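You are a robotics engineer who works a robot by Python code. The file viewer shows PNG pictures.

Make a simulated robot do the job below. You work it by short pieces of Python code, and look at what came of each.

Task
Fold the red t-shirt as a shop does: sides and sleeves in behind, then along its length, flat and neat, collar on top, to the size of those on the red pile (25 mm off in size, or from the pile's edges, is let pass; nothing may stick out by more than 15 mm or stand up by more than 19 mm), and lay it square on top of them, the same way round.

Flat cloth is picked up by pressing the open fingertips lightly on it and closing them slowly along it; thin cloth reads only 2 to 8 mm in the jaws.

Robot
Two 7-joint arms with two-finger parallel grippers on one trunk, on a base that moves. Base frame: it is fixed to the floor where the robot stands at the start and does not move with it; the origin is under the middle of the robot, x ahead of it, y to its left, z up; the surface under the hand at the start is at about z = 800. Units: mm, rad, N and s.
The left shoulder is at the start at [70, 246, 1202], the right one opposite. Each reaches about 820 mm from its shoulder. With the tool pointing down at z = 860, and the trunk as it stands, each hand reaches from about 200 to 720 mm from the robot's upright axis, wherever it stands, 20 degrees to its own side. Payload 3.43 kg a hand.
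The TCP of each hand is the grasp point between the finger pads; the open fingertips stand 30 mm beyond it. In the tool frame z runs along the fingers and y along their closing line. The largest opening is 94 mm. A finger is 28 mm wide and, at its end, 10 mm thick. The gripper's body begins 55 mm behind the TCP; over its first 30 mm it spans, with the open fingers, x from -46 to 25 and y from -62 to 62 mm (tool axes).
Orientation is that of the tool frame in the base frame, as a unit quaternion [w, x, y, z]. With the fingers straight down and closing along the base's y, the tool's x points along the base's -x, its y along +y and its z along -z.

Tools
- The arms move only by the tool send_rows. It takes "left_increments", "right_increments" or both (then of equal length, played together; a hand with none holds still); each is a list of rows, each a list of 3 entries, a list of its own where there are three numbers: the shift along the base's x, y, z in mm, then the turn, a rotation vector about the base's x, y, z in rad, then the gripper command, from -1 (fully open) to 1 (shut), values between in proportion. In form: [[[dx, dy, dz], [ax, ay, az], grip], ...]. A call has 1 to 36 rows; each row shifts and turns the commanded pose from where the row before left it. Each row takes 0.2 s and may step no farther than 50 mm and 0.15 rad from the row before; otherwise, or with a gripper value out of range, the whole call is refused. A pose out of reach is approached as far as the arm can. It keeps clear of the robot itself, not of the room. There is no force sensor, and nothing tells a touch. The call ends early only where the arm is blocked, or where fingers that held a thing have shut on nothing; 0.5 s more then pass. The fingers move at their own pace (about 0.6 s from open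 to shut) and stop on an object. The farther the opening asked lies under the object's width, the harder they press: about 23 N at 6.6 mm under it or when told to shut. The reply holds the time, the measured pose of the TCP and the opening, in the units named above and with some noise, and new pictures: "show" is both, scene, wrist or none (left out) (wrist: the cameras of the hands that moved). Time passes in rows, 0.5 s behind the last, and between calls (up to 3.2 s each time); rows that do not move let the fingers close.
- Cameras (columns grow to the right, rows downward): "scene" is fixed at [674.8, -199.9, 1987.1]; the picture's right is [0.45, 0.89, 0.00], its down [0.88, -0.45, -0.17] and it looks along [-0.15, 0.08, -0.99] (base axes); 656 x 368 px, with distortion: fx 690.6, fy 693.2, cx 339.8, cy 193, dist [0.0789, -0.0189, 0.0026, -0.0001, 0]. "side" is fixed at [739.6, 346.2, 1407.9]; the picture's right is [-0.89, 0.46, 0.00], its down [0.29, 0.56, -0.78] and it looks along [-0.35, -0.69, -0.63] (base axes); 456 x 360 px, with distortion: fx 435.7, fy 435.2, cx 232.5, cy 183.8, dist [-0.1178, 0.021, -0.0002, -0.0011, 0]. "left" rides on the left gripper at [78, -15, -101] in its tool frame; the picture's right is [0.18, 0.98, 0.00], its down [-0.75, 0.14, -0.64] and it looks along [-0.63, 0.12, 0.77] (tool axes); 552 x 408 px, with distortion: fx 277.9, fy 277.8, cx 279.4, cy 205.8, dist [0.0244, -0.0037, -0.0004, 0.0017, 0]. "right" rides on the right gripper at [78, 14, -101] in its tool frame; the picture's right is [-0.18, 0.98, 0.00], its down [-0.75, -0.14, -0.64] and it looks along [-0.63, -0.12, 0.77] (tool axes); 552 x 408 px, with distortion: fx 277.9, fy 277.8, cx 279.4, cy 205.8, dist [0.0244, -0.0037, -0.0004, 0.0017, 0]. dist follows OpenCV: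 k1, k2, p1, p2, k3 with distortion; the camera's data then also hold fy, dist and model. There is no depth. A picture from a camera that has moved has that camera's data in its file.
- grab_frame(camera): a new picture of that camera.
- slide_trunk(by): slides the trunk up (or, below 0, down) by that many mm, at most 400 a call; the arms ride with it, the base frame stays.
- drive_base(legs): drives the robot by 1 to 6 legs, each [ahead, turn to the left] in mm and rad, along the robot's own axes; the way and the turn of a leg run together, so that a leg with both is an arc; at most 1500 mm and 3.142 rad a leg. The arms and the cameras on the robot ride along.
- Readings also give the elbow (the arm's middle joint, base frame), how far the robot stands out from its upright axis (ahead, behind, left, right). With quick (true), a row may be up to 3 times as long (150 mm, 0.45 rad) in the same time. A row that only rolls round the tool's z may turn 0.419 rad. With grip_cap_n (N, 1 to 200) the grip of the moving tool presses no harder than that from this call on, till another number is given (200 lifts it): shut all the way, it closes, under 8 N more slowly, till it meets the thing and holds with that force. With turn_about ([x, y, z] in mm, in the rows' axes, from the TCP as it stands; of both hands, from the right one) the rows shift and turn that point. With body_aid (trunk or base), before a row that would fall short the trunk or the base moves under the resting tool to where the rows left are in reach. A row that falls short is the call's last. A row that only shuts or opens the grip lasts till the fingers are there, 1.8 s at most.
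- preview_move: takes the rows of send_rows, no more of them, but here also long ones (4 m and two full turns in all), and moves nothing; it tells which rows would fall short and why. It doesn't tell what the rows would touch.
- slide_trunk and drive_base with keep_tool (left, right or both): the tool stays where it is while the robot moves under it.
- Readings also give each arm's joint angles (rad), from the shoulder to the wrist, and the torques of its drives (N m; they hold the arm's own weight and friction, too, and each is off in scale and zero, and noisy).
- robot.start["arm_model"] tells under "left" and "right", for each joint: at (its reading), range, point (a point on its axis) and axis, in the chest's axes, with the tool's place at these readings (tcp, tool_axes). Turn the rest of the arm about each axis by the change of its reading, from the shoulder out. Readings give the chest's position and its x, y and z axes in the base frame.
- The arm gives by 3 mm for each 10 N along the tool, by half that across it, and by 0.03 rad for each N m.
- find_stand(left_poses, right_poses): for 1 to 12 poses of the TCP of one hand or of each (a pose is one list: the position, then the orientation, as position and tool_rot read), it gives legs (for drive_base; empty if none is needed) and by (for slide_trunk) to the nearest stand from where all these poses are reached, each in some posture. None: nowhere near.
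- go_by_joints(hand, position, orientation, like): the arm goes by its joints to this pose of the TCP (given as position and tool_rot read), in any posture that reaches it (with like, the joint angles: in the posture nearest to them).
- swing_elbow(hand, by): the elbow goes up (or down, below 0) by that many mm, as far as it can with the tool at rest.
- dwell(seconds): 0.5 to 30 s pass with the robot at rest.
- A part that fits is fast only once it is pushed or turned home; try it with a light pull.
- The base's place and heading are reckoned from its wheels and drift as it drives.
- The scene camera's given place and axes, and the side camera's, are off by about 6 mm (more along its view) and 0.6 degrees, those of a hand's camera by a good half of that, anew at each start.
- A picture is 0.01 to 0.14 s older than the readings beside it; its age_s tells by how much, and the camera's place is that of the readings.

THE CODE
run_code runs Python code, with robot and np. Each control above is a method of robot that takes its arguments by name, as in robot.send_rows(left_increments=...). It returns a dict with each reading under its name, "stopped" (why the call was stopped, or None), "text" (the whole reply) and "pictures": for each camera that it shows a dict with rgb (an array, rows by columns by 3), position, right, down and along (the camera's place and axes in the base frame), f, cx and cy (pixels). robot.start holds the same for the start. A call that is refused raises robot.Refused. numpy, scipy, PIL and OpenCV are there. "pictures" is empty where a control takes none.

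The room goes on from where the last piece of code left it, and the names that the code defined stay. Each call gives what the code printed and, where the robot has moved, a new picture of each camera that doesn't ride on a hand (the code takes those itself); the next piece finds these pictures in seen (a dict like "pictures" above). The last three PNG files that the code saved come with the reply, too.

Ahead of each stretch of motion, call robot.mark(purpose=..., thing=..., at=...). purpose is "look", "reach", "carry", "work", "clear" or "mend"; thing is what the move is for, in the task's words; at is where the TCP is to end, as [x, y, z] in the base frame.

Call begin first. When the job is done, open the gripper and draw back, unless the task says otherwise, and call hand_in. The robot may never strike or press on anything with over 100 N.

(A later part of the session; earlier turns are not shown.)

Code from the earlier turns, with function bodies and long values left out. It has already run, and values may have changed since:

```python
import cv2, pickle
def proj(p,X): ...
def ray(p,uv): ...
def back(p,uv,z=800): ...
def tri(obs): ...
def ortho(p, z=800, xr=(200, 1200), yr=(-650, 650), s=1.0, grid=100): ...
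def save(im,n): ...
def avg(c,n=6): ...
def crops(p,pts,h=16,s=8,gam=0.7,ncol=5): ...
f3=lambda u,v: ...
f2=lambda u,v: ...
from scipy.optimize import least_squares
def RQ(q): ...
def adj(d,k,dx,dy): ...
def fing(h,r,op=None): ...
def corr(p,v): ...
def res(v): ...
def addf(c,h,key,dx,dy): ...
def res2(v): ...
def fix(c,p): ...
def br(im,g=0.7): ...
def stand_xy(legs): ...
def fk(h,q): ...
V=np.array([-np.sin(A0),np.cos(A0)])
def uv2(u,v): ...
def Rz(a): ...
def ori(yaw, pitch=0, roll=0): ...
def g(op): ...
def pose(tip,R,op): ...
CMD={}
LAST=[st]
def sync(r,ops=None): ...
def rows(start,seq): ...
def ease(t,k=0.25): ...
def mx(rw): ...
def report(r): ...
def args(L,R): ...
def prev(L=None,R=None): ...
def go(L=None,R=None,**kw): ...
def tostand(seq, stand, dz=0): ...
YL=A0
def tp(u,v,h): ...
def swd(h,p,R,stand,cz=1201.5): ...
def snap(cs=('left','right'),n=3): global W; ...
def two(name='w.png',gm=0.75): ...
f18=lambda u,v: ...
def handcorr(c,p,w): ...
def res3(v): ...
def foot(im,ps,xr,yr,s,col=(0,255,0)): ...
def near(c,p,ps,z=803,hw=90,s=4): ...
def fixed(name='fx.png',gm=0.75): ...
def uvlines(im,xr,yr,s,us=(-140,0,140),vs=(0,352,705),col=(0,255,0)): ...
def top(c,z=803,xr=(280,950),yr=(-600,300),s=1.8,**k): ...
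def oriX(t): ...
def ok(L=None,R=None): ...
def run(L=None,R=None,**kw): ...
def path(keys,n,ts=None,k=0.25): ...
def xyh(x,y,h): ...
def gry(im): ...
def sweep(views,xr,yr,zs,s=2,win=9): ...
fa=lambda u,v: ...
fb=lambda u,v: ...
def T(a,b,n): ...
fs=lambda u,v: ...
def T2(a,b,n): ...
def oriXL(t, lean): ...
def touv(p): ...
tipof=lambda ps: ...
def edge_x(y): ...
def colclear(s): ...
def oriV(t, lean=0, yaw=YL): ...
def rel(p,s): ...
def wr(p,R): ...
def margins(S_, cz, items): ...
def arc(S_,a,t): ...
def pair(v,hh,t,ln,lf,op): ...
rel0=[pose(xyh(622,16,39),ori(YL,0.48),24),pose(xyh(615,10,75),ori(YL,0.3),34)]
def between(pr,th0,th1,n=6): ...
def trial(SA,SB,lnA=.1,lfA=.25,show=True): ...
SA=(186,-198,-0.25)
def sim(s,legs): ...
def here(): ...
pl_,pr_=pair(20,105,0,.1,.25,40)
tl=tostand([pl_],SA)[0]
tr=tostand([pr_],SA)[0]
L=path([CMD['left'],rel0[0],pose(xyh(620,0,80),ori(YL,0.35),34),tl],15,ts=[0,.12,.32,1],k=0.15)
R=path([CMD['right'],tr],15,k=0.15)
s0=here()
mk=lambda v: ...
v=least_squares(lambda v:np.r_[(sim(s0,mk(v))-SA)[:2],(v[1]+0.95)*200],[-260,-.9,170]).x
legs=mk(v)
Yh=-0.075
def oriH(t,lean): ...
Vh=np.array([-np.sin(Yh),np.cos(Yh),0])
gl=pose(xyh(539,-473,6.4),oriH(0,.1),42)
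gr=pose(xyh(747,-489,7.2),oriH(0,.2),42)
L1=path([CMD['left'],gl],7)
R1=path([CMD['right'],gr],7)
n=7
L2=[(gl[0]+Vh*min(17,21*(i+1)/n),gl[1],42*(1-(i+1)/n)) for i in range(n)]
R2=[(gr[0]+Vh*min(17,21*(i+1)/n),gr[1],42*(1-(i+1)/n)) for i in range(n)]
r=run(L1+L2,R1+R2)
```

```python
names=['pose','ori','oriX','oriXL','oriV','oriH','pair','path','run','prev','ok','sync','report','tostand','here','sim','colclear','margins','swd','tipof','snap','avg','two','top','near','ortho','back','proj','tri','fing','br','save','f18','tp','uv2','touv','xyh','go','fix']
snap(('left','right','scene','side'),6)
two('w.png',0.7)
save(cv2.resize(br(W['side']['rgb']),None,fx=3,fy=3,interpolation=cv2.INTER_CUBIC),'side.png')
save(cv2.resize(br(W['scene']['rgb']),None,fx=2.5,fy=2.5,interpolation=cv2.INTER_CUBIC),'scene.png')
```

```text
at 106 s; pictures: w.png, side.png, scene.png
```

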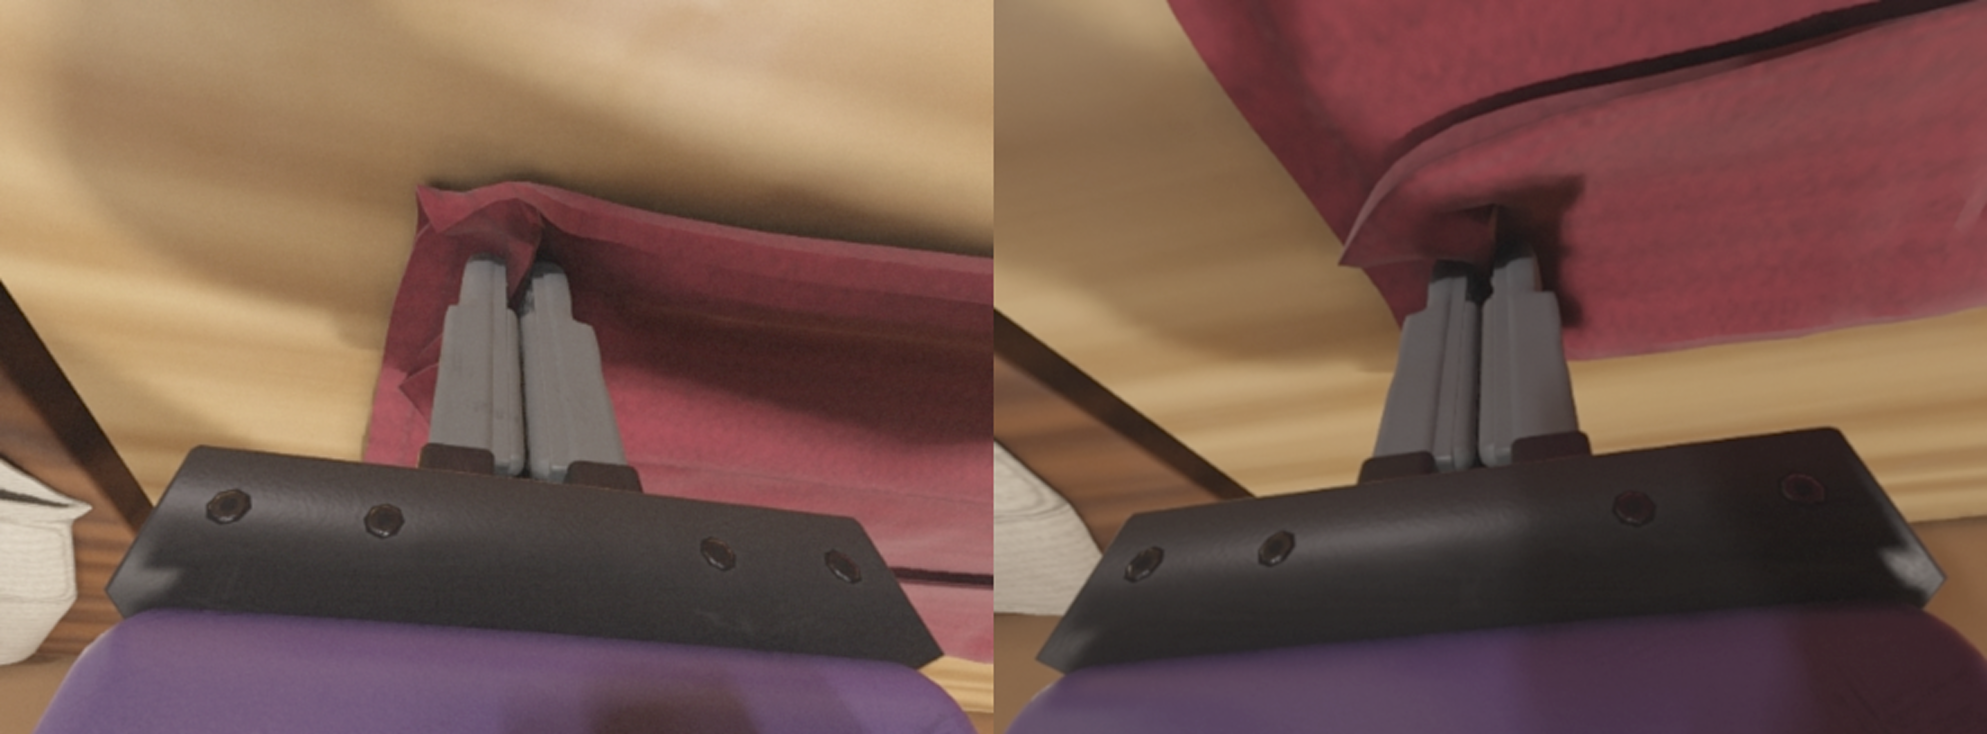

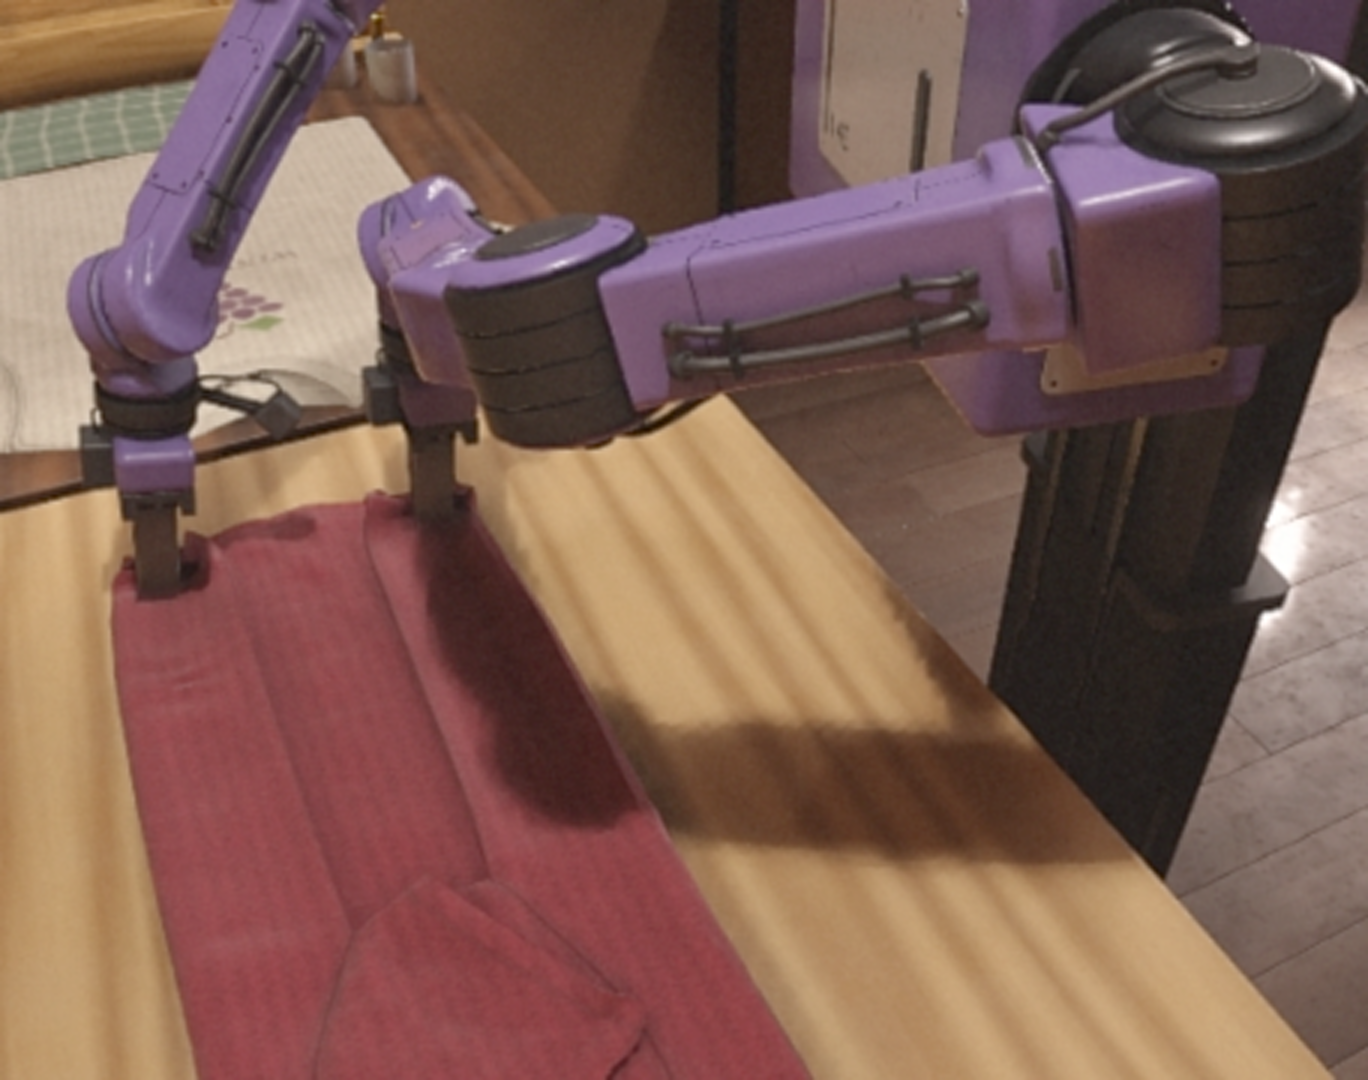

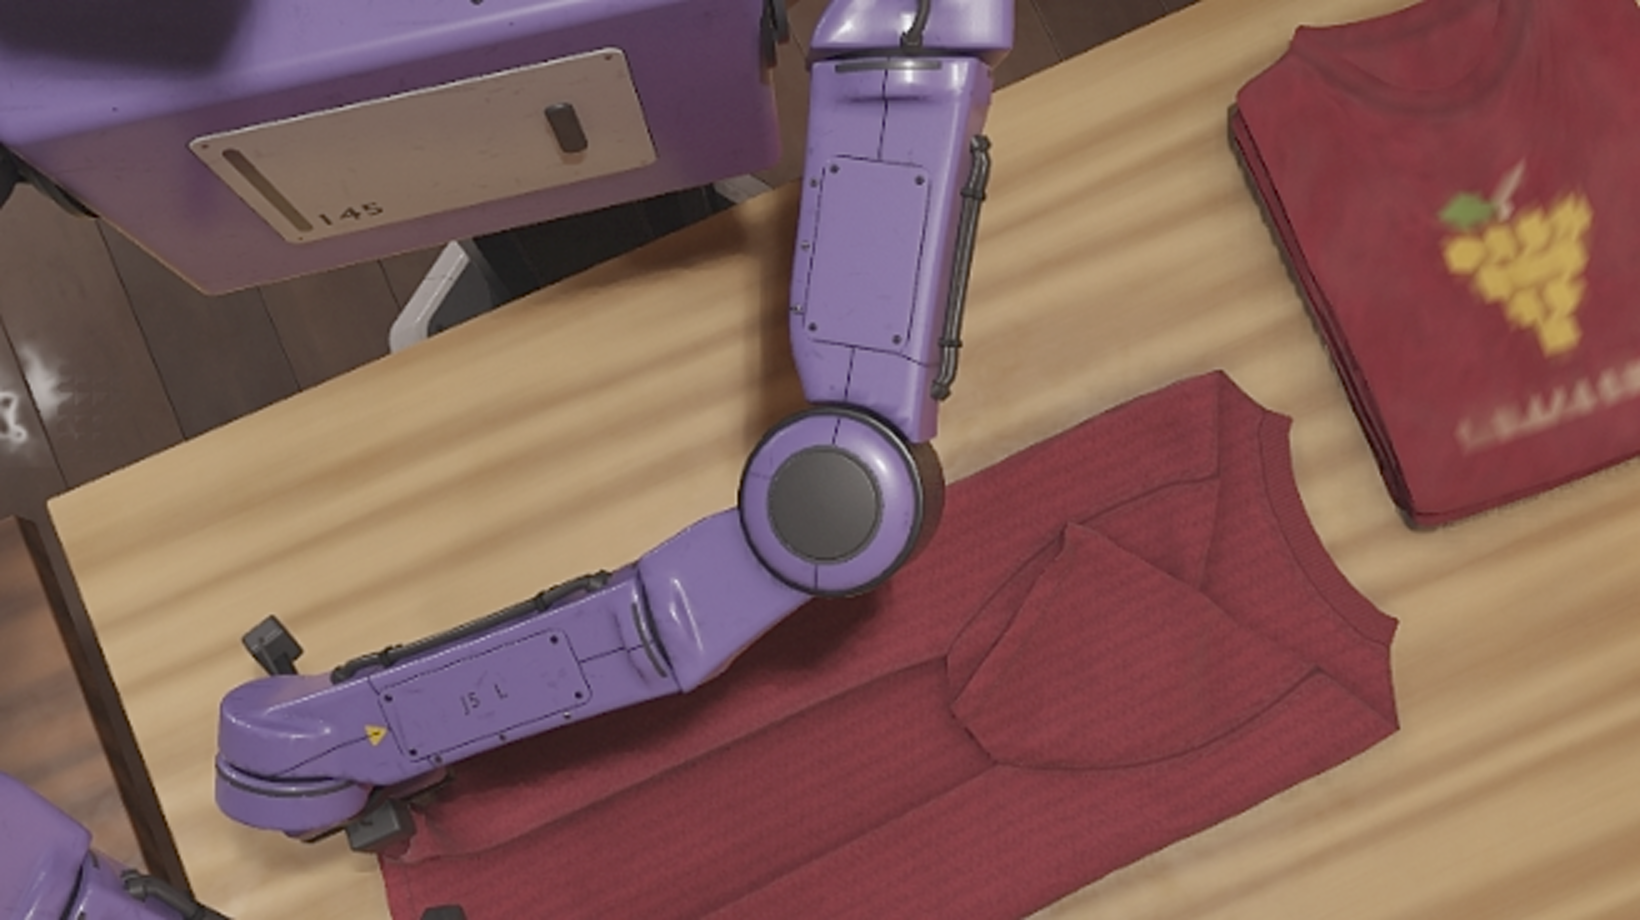

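```python
a=br(ortho(W['left'],803,(440,680),(-560,-360),4,20)); b=br(ortho(W['right'],803,(620,860),(-570,-370),4,20))
save(np.hstack([a,b]),'o.png')
save(br(ortho(W['side'],803,(440,860),(-570,-300),3,20)),'os.png')
im=np.hstack([cv2.resize(br(W['left']['rgb'][70:290,170:390],0.6),None,fx=4.2,fy=4.2,interpolation=cv2.INTER_CUBIC),cv2.resize(br(W['right']['rgb'][40:260,150:370],0.6),None,fx=4.2,fy=4.2,interpolation=cv2.INTER_CUBIC)])
save(im,'z.png')
```

```text
at 106 s; pictures: o.png, os.png, z.png
```

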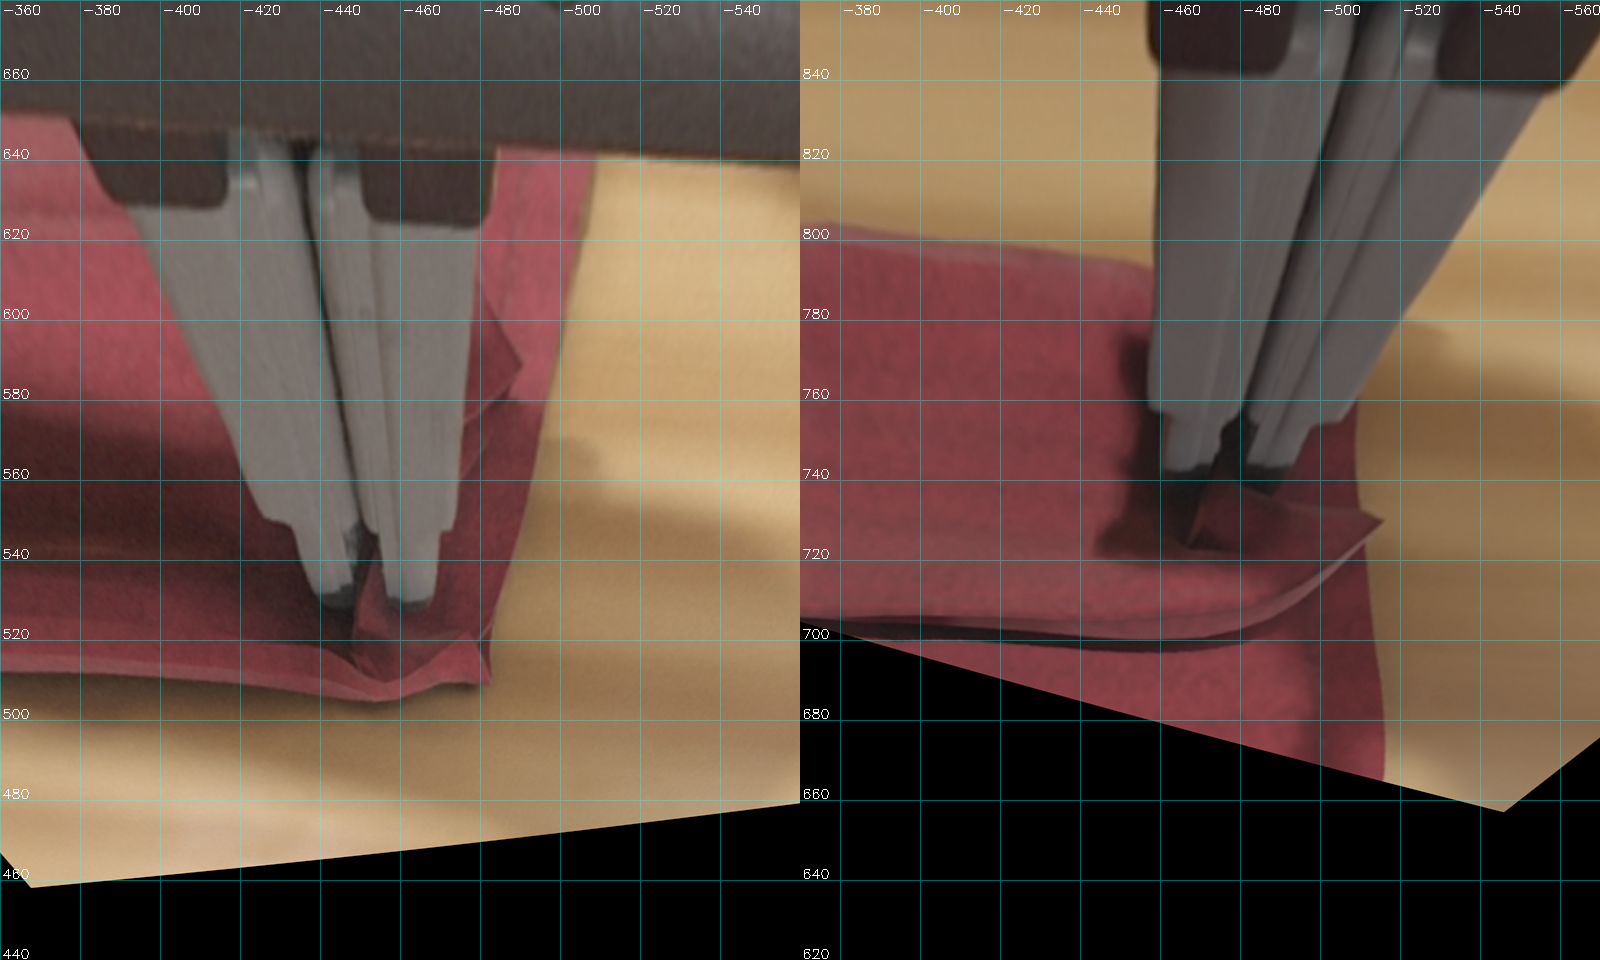

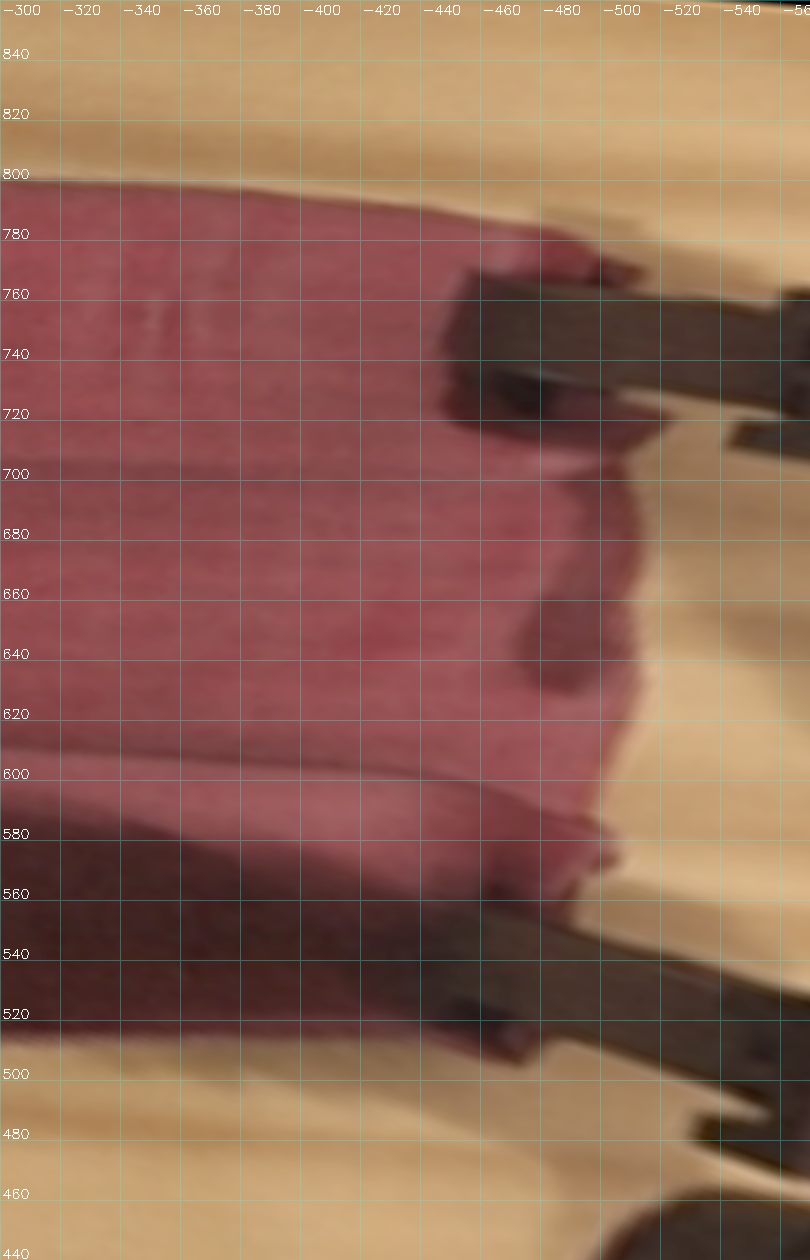

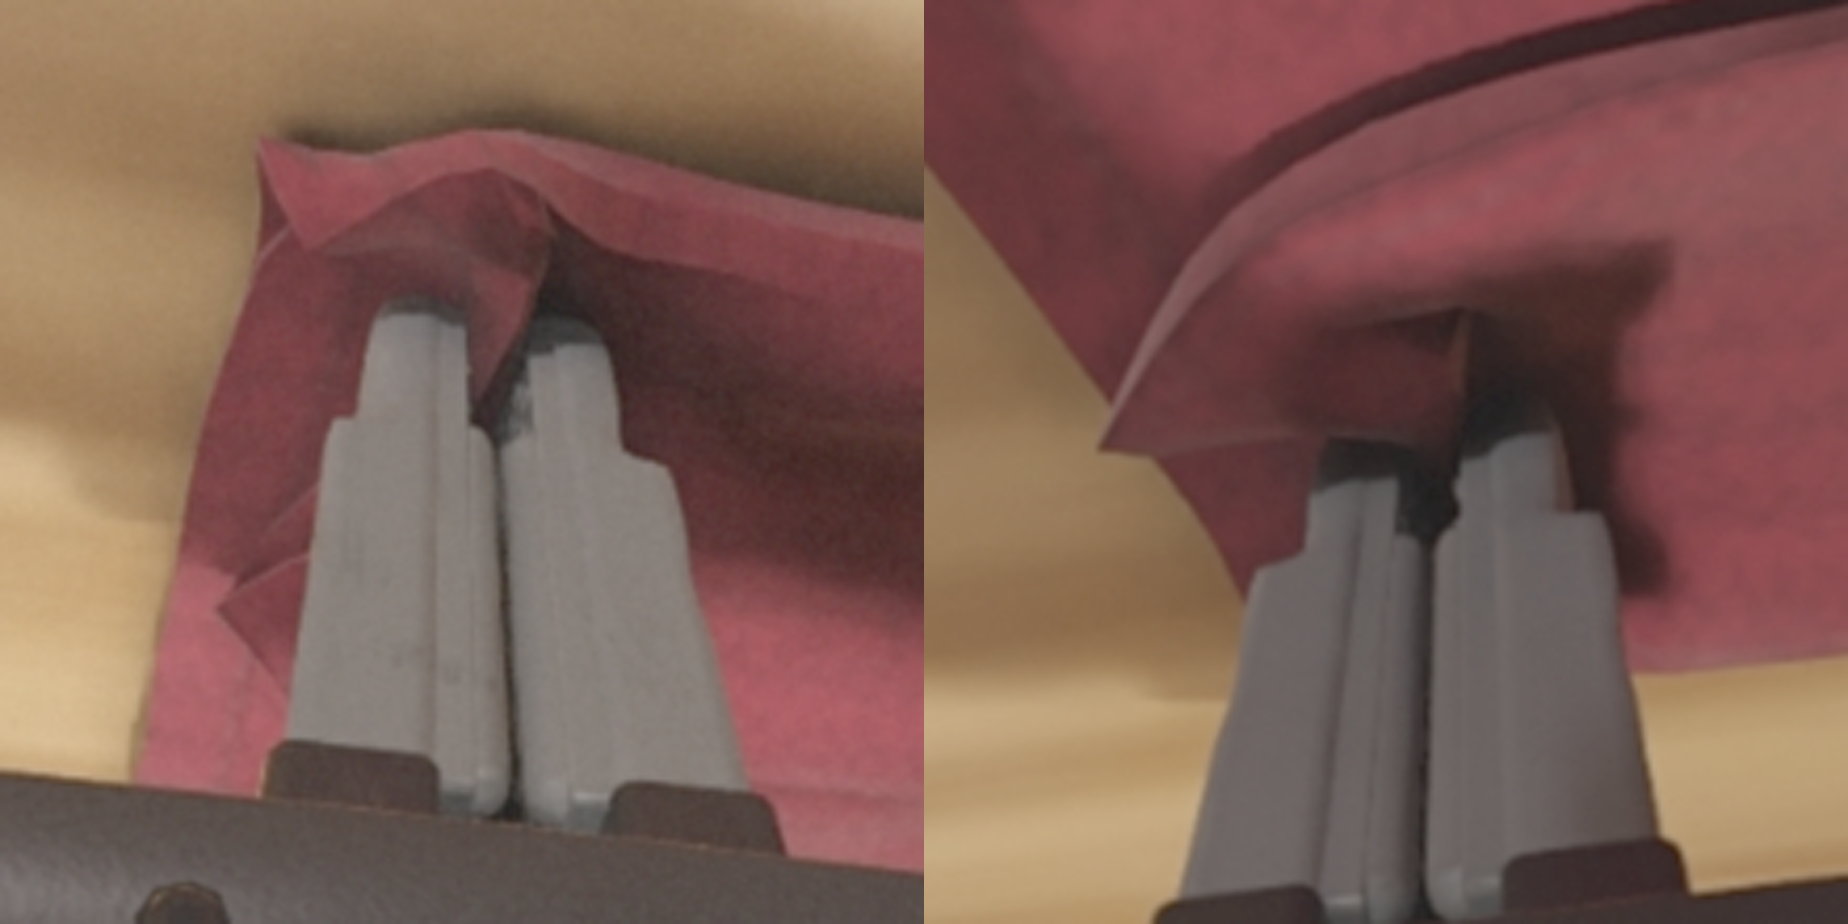

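```python
tl,tr=tipof(CMD['left']),tipof(CMD['right'])
print(tl,tr,touv(tl),touv(tr))
d=np.r_[V*14,32]
L=path([CMD['left'],pose(tl+d,oriH(0.05,0.12),0)],3)
R=path([CMD['right'],pose(tr+d,oriH(0.05,0.23),0)],3)
robot.mark(purpose='work',thing='red t-shirt',at=[float(x) for x in np.round(L[-1][0])])
r=run(L,R)
snap(('left','right','side'),4)
two('w.png',0.65)
save(cv2.resize(br(W['side']['rgb'][100:260,0:240]),None,fx=6,fy=6,interpolation=cv2.INTER_CUBIC),'side.png')
```

```text
[ 540.27380502 -456.04779009  805.4       ] [ 748.27380502 -472.04779009  806.2       ] [-104.    46.6] [104.5  40.4]
t 106.8 stopped None base [183.4, -202.7, -0.247] chest [186.1, -201.0, 1201.6]
left [536.9, -443.5, 867.3] err [-0.4 -0.2  0.1] roterr [-0.001  0.002 -0.   ] open 5.0 q [1.381, -0.199, 1.323, 1.306, -1.309, -1.663, 2.241] tau [13.06, -1.12, 7.91, 1.0, 0.06, -0.18, 0.05] elb [557.0, -129.0, 1142.0]
right [741.2, -459.3, 867.9] err [-0.8 -0.3  0.5] roterr [-0.004 -0.006  0.004] open 5.3 q [1.852, 0.229, 0.648, 1.349, -0.934, -0.75, 0.894] tau [17.28, 0.57, 5.46, -4.18, 0.1, 0.08, 0.02] elb [454.0, -573.0, 1257.9]
at 107 s; pictures: scene, side, w.png, side.png
```

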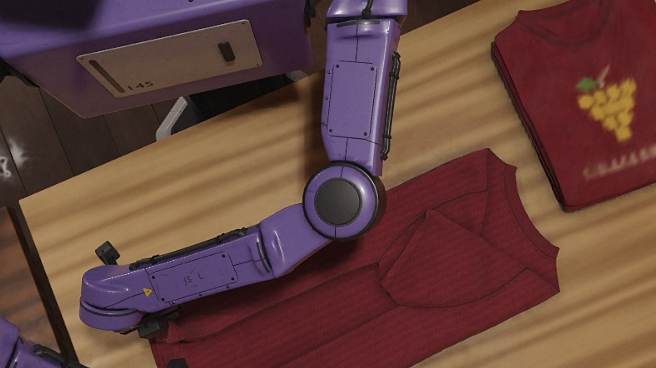

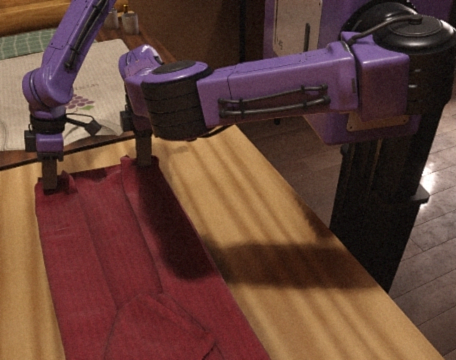

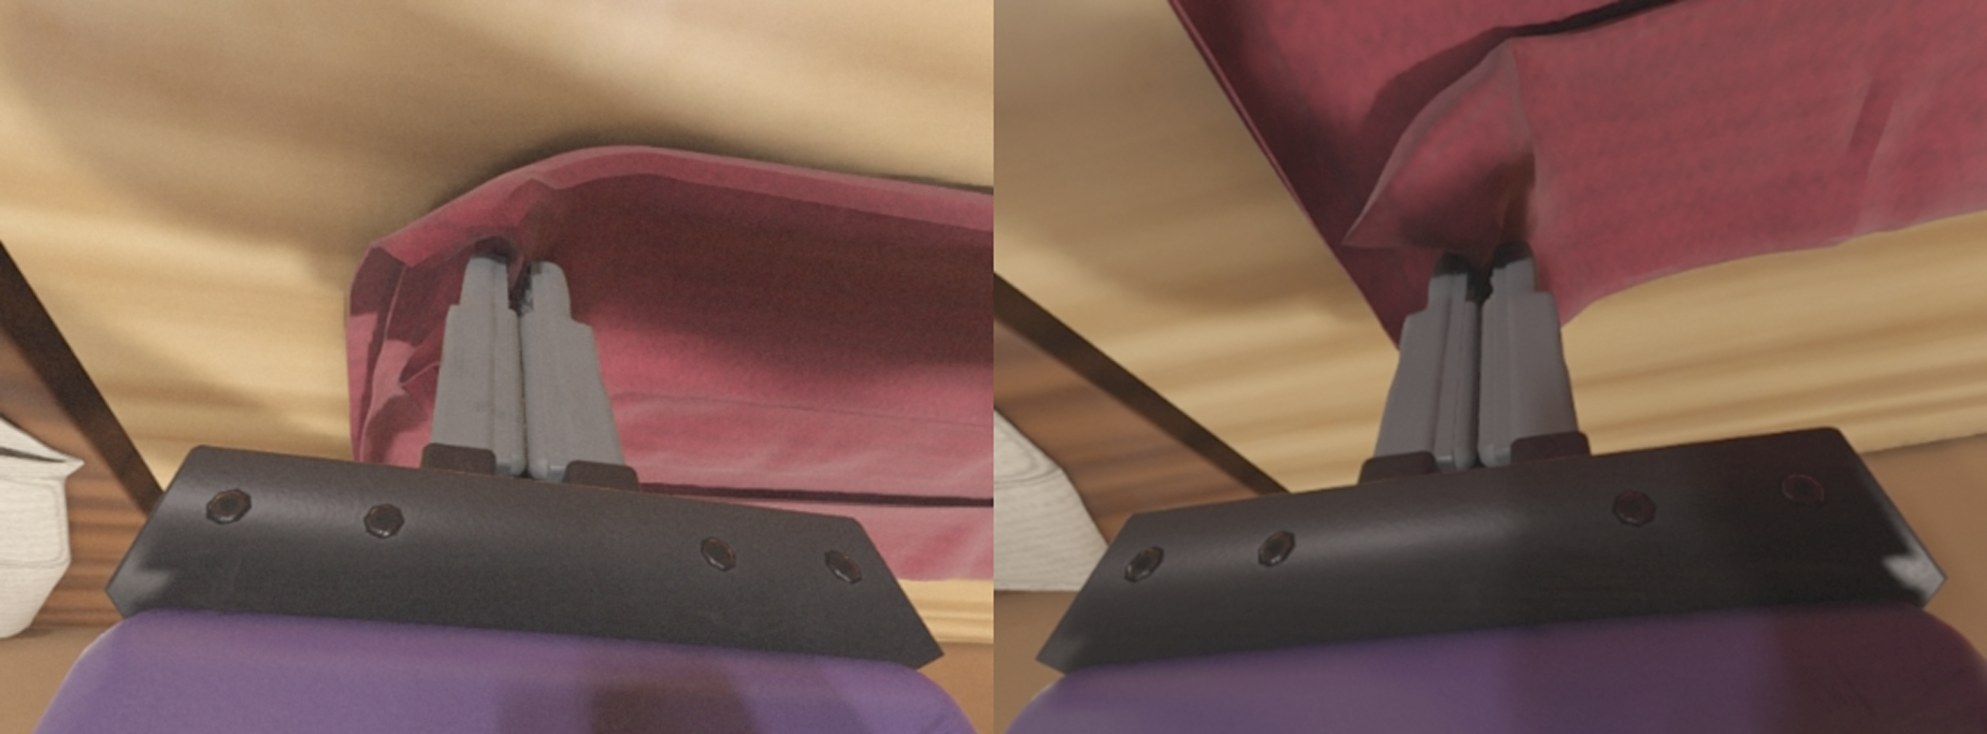

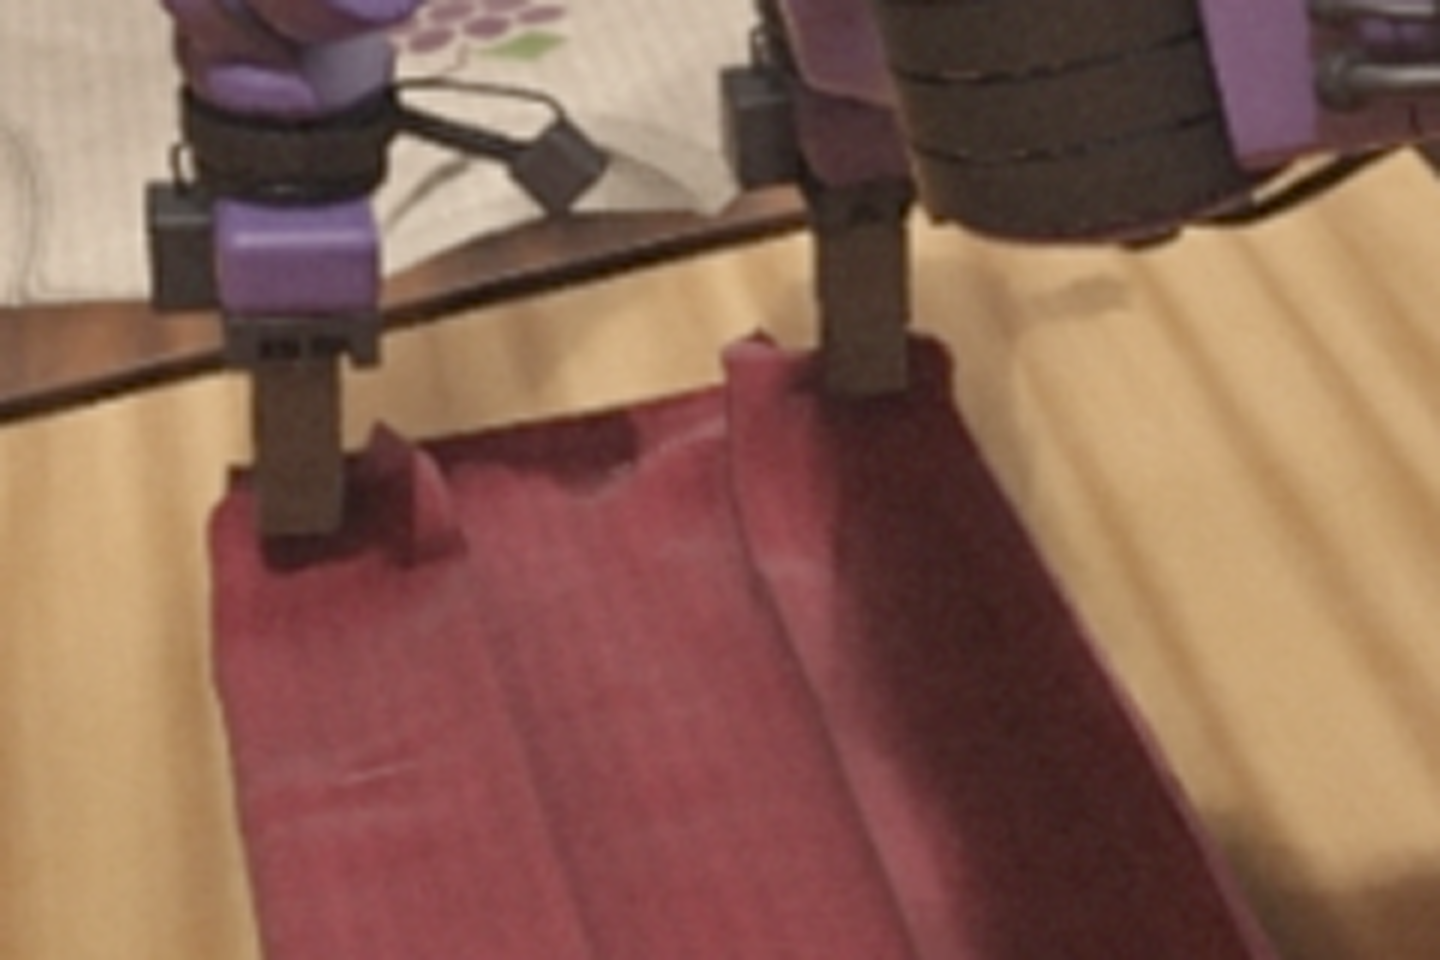

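```python
ims=[]
for z in (803,825):
    ims.append(np.hstack([br(ortho(W[c],z,(440,860),(-570,-370),2.2,20)) for c in ('left','right','side')]))
save(np.vstack(ims),'o.png')
im=np.hstack([cv2.resize(br(W['left']['rgb'][60:280,160:380],0.55),None,fx=4.2,fy=4.2,interpolation=cv2.INTER_CUBIC),cv2.resize(br(W['right']['rgb'][0:220,90:330],0.55),None,fx=4.2,fy=4.2,interpolation=cv2.INTER_CUBIC)])
save(im,'z.png')
```

```text
at 107 s; pictures: o.png, z.png
```

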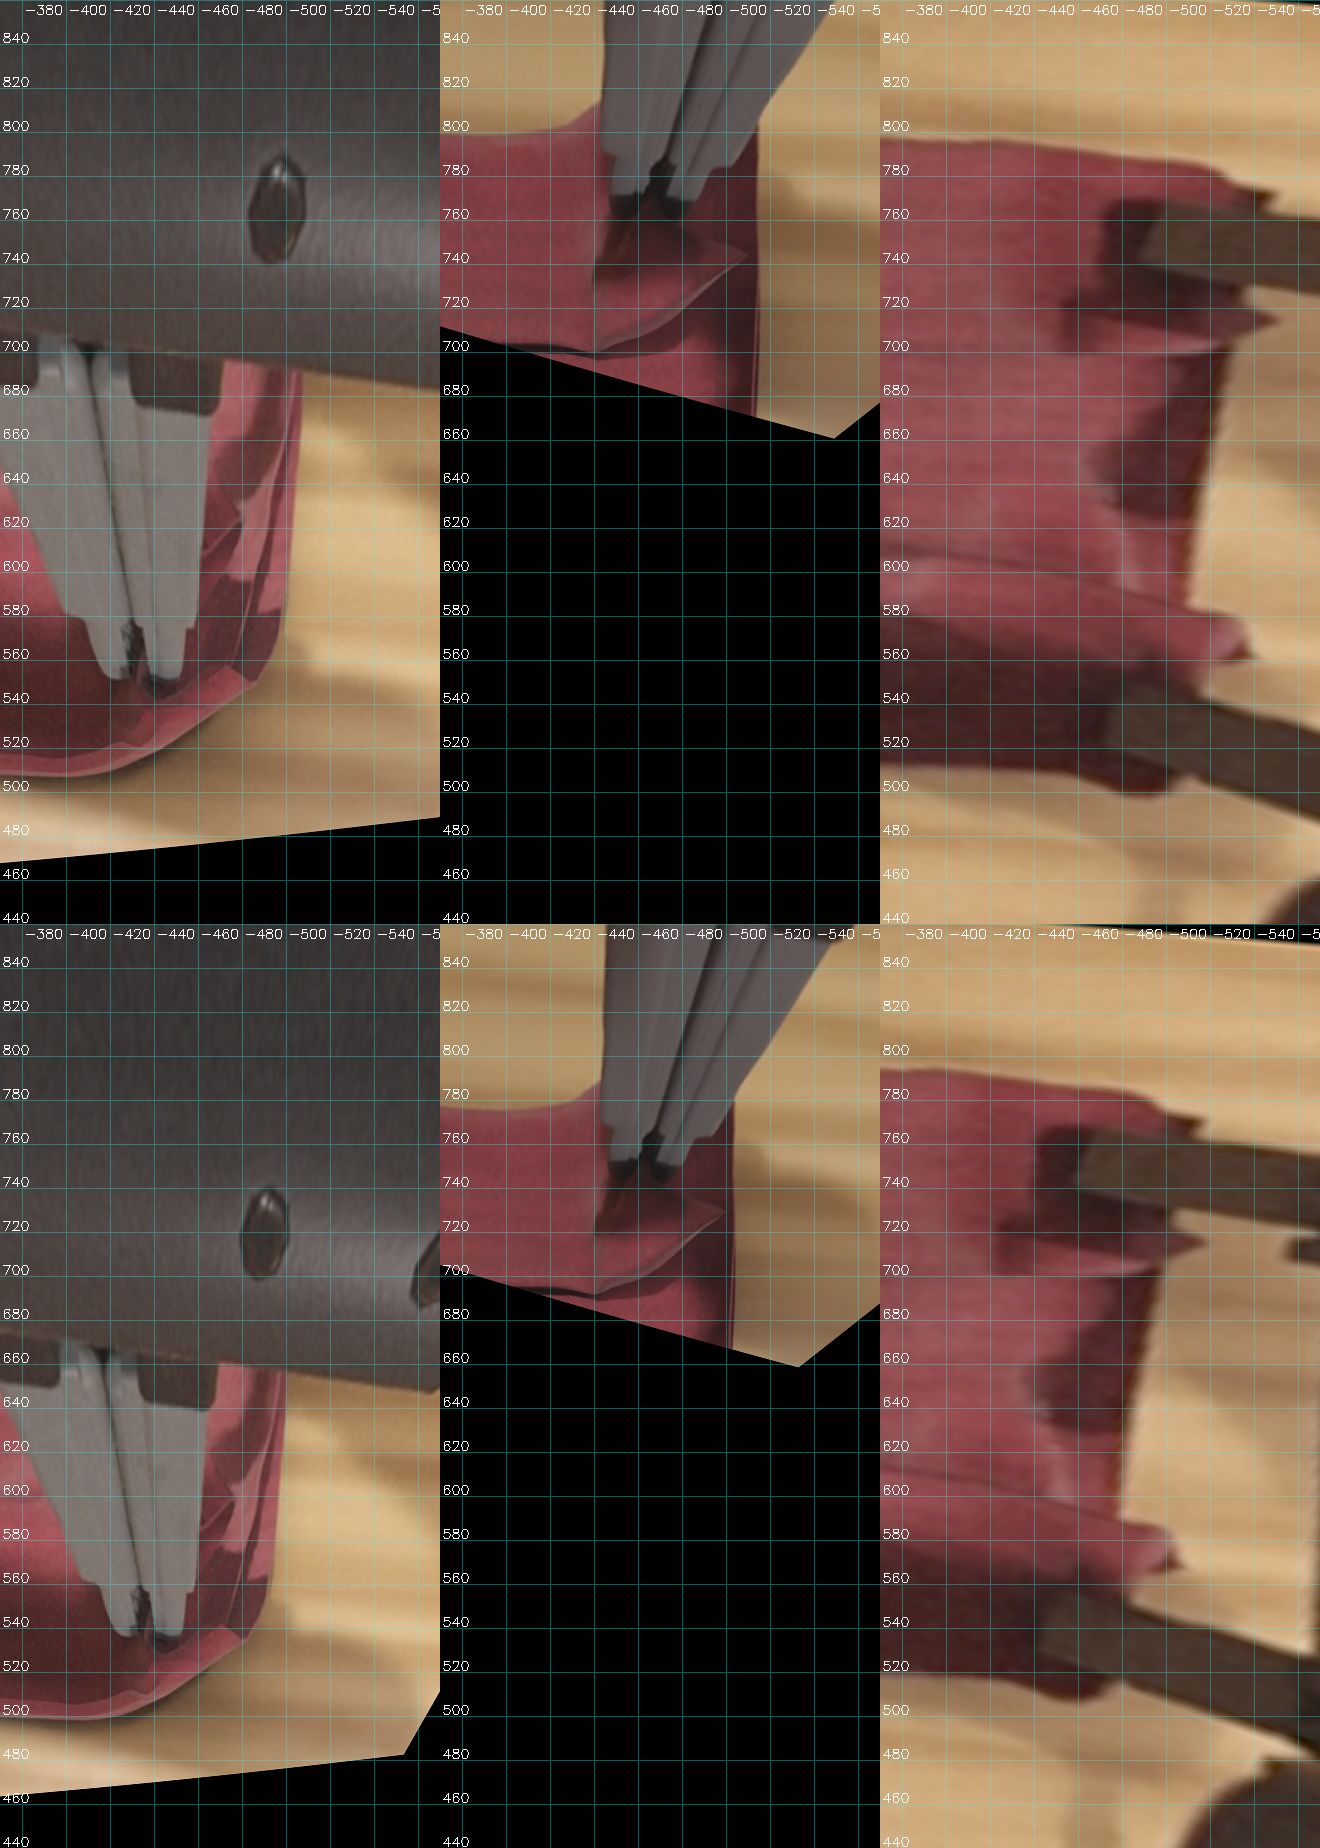

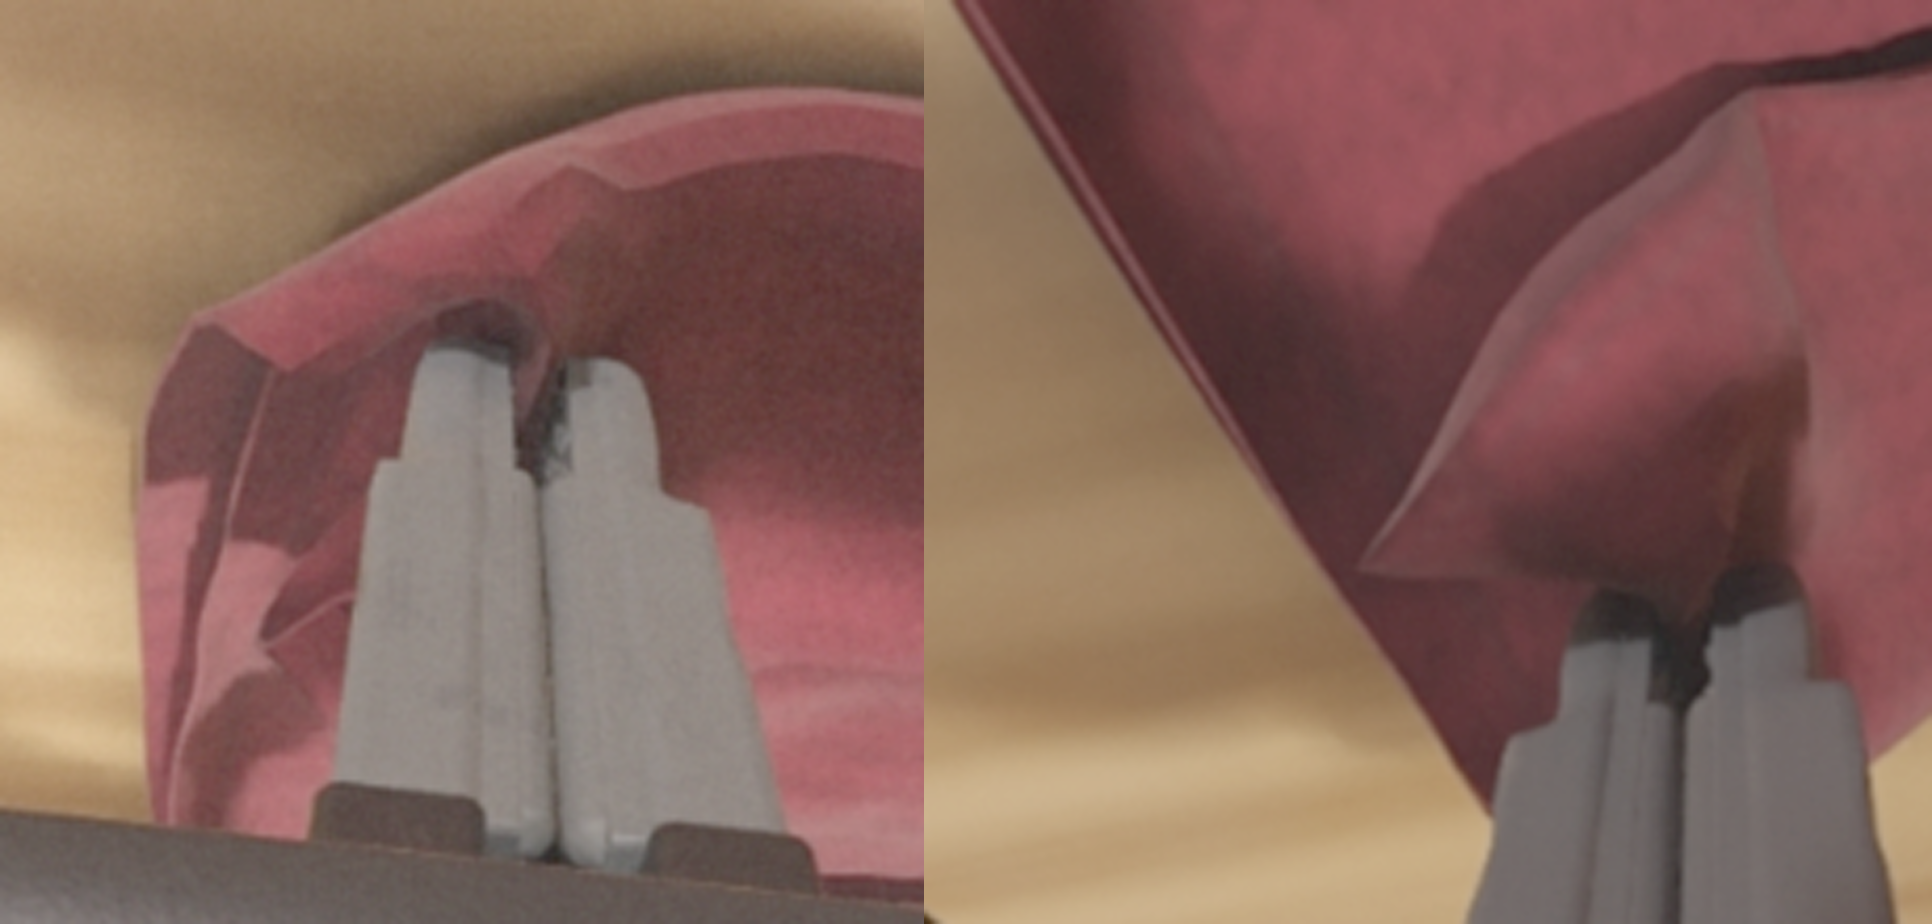

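```python
def pr(v,h,t,ln,lf,op=0,un=-104,uf=104.5,dv=-4):
    return pose(tp(un,v,h),oriH(t,ln),op),pose(tp(uf,v+dv,h),oriH(t,lf),op)
ks=[pr(122,88,0.1,0.15,0.3,un=-106,uf=107),pr(228,190,0.05,0.2,0.38,un=-106,uf=109),pr(325,275,0.0,0.2,0.4,un=-104,uf=112)]
L=path([CMD['left']]+[k[0] for k in ks],16,ts=[0,0.23,0.64,1])
R=path([CMD['right']]+[k[1] for k in ks],16,ts=[0,0.23,0.64,1])
prev(L,R)
print(touv((543,165)),touv((524,-100)),touv((499,-499)),touv((813,148)),touv((806,-130)),touv((779,-525)),touv((596,190)),touv((750,184)))
```

```text
{'left_increments': (np.float64(30.4), np.float64(0.018)), 'right_increments': (np.float64(30.3), np.float64(0.027))} every row is in reach
[-130.8  667.1] [-137.2  401.5] [-143.2    1.7] [139.7 662.9] [145.9 384.8] [137.7 -11. ] [-79.  694.5] [ 75.1 695.8]
at 107 s; pictures: scene, side
```

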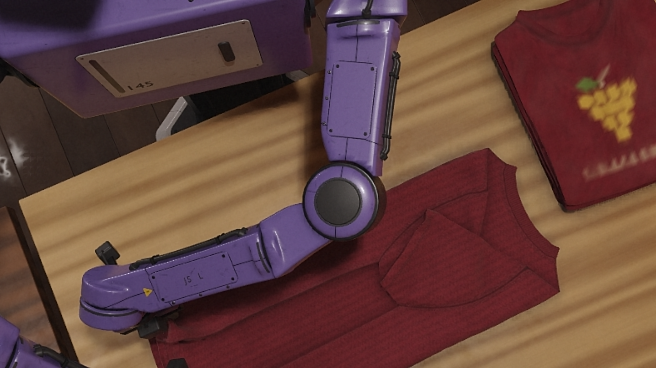

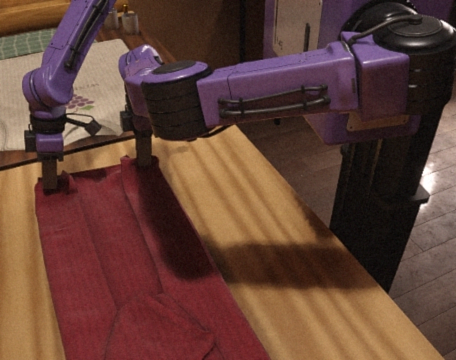

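```python
robot.mark(purpose='work',thing='red t-shirt',at=[float(x) for x in np.round(L[-1][0])])
r=run(L,R)
snap(('left','right','side','scene'),4)
two('w.png',0.65)
save(cv2.resize(br(W['side']['rgb']),None,fx=3.3,fy=3.3,interpolation=cv2.INTER_CUBIC),'side.png')
save(cv2.resize(br(W['scene']['rgb']),None,fx=2.5,fy=2.5,interpolation=cv2.INTER_CUBIC),'scene.png')
```

```text
t 110.7 stopped None base [183.4, -202.7, -0.247] chest [186.1, -200.5, 1200.8]
left [546.9, -177.4, 1103.4] err [-0.7  0.1 -0. ] roterr [-0.001 -0.001  0.001] open 5.0 q [1.963, 0.824, 1.541, 2.381, -0.77, -1.936, 2.351] tau [10.15, 0.49, 6.67, -2.66, -0.05, -0.19, 0.07] elb [558.0, 158.0, 1283.0]
right [756.7, -191.5, 1101.9] err [-0.7 -0.2  0.3] roterr [0.005 0.001 0.   ] open 5.3 q [2.227, -0.312, 0.925, 1.094, -0.588, -1.208, 1.323] tau [14.22, 6.42, 3.49, -7.23, -0.18, 0.09, 0.04] elb [437.0, -404.0, 1350.0]
at 112 s; pictures: scene, side, w.png, side.png, scene.png
```

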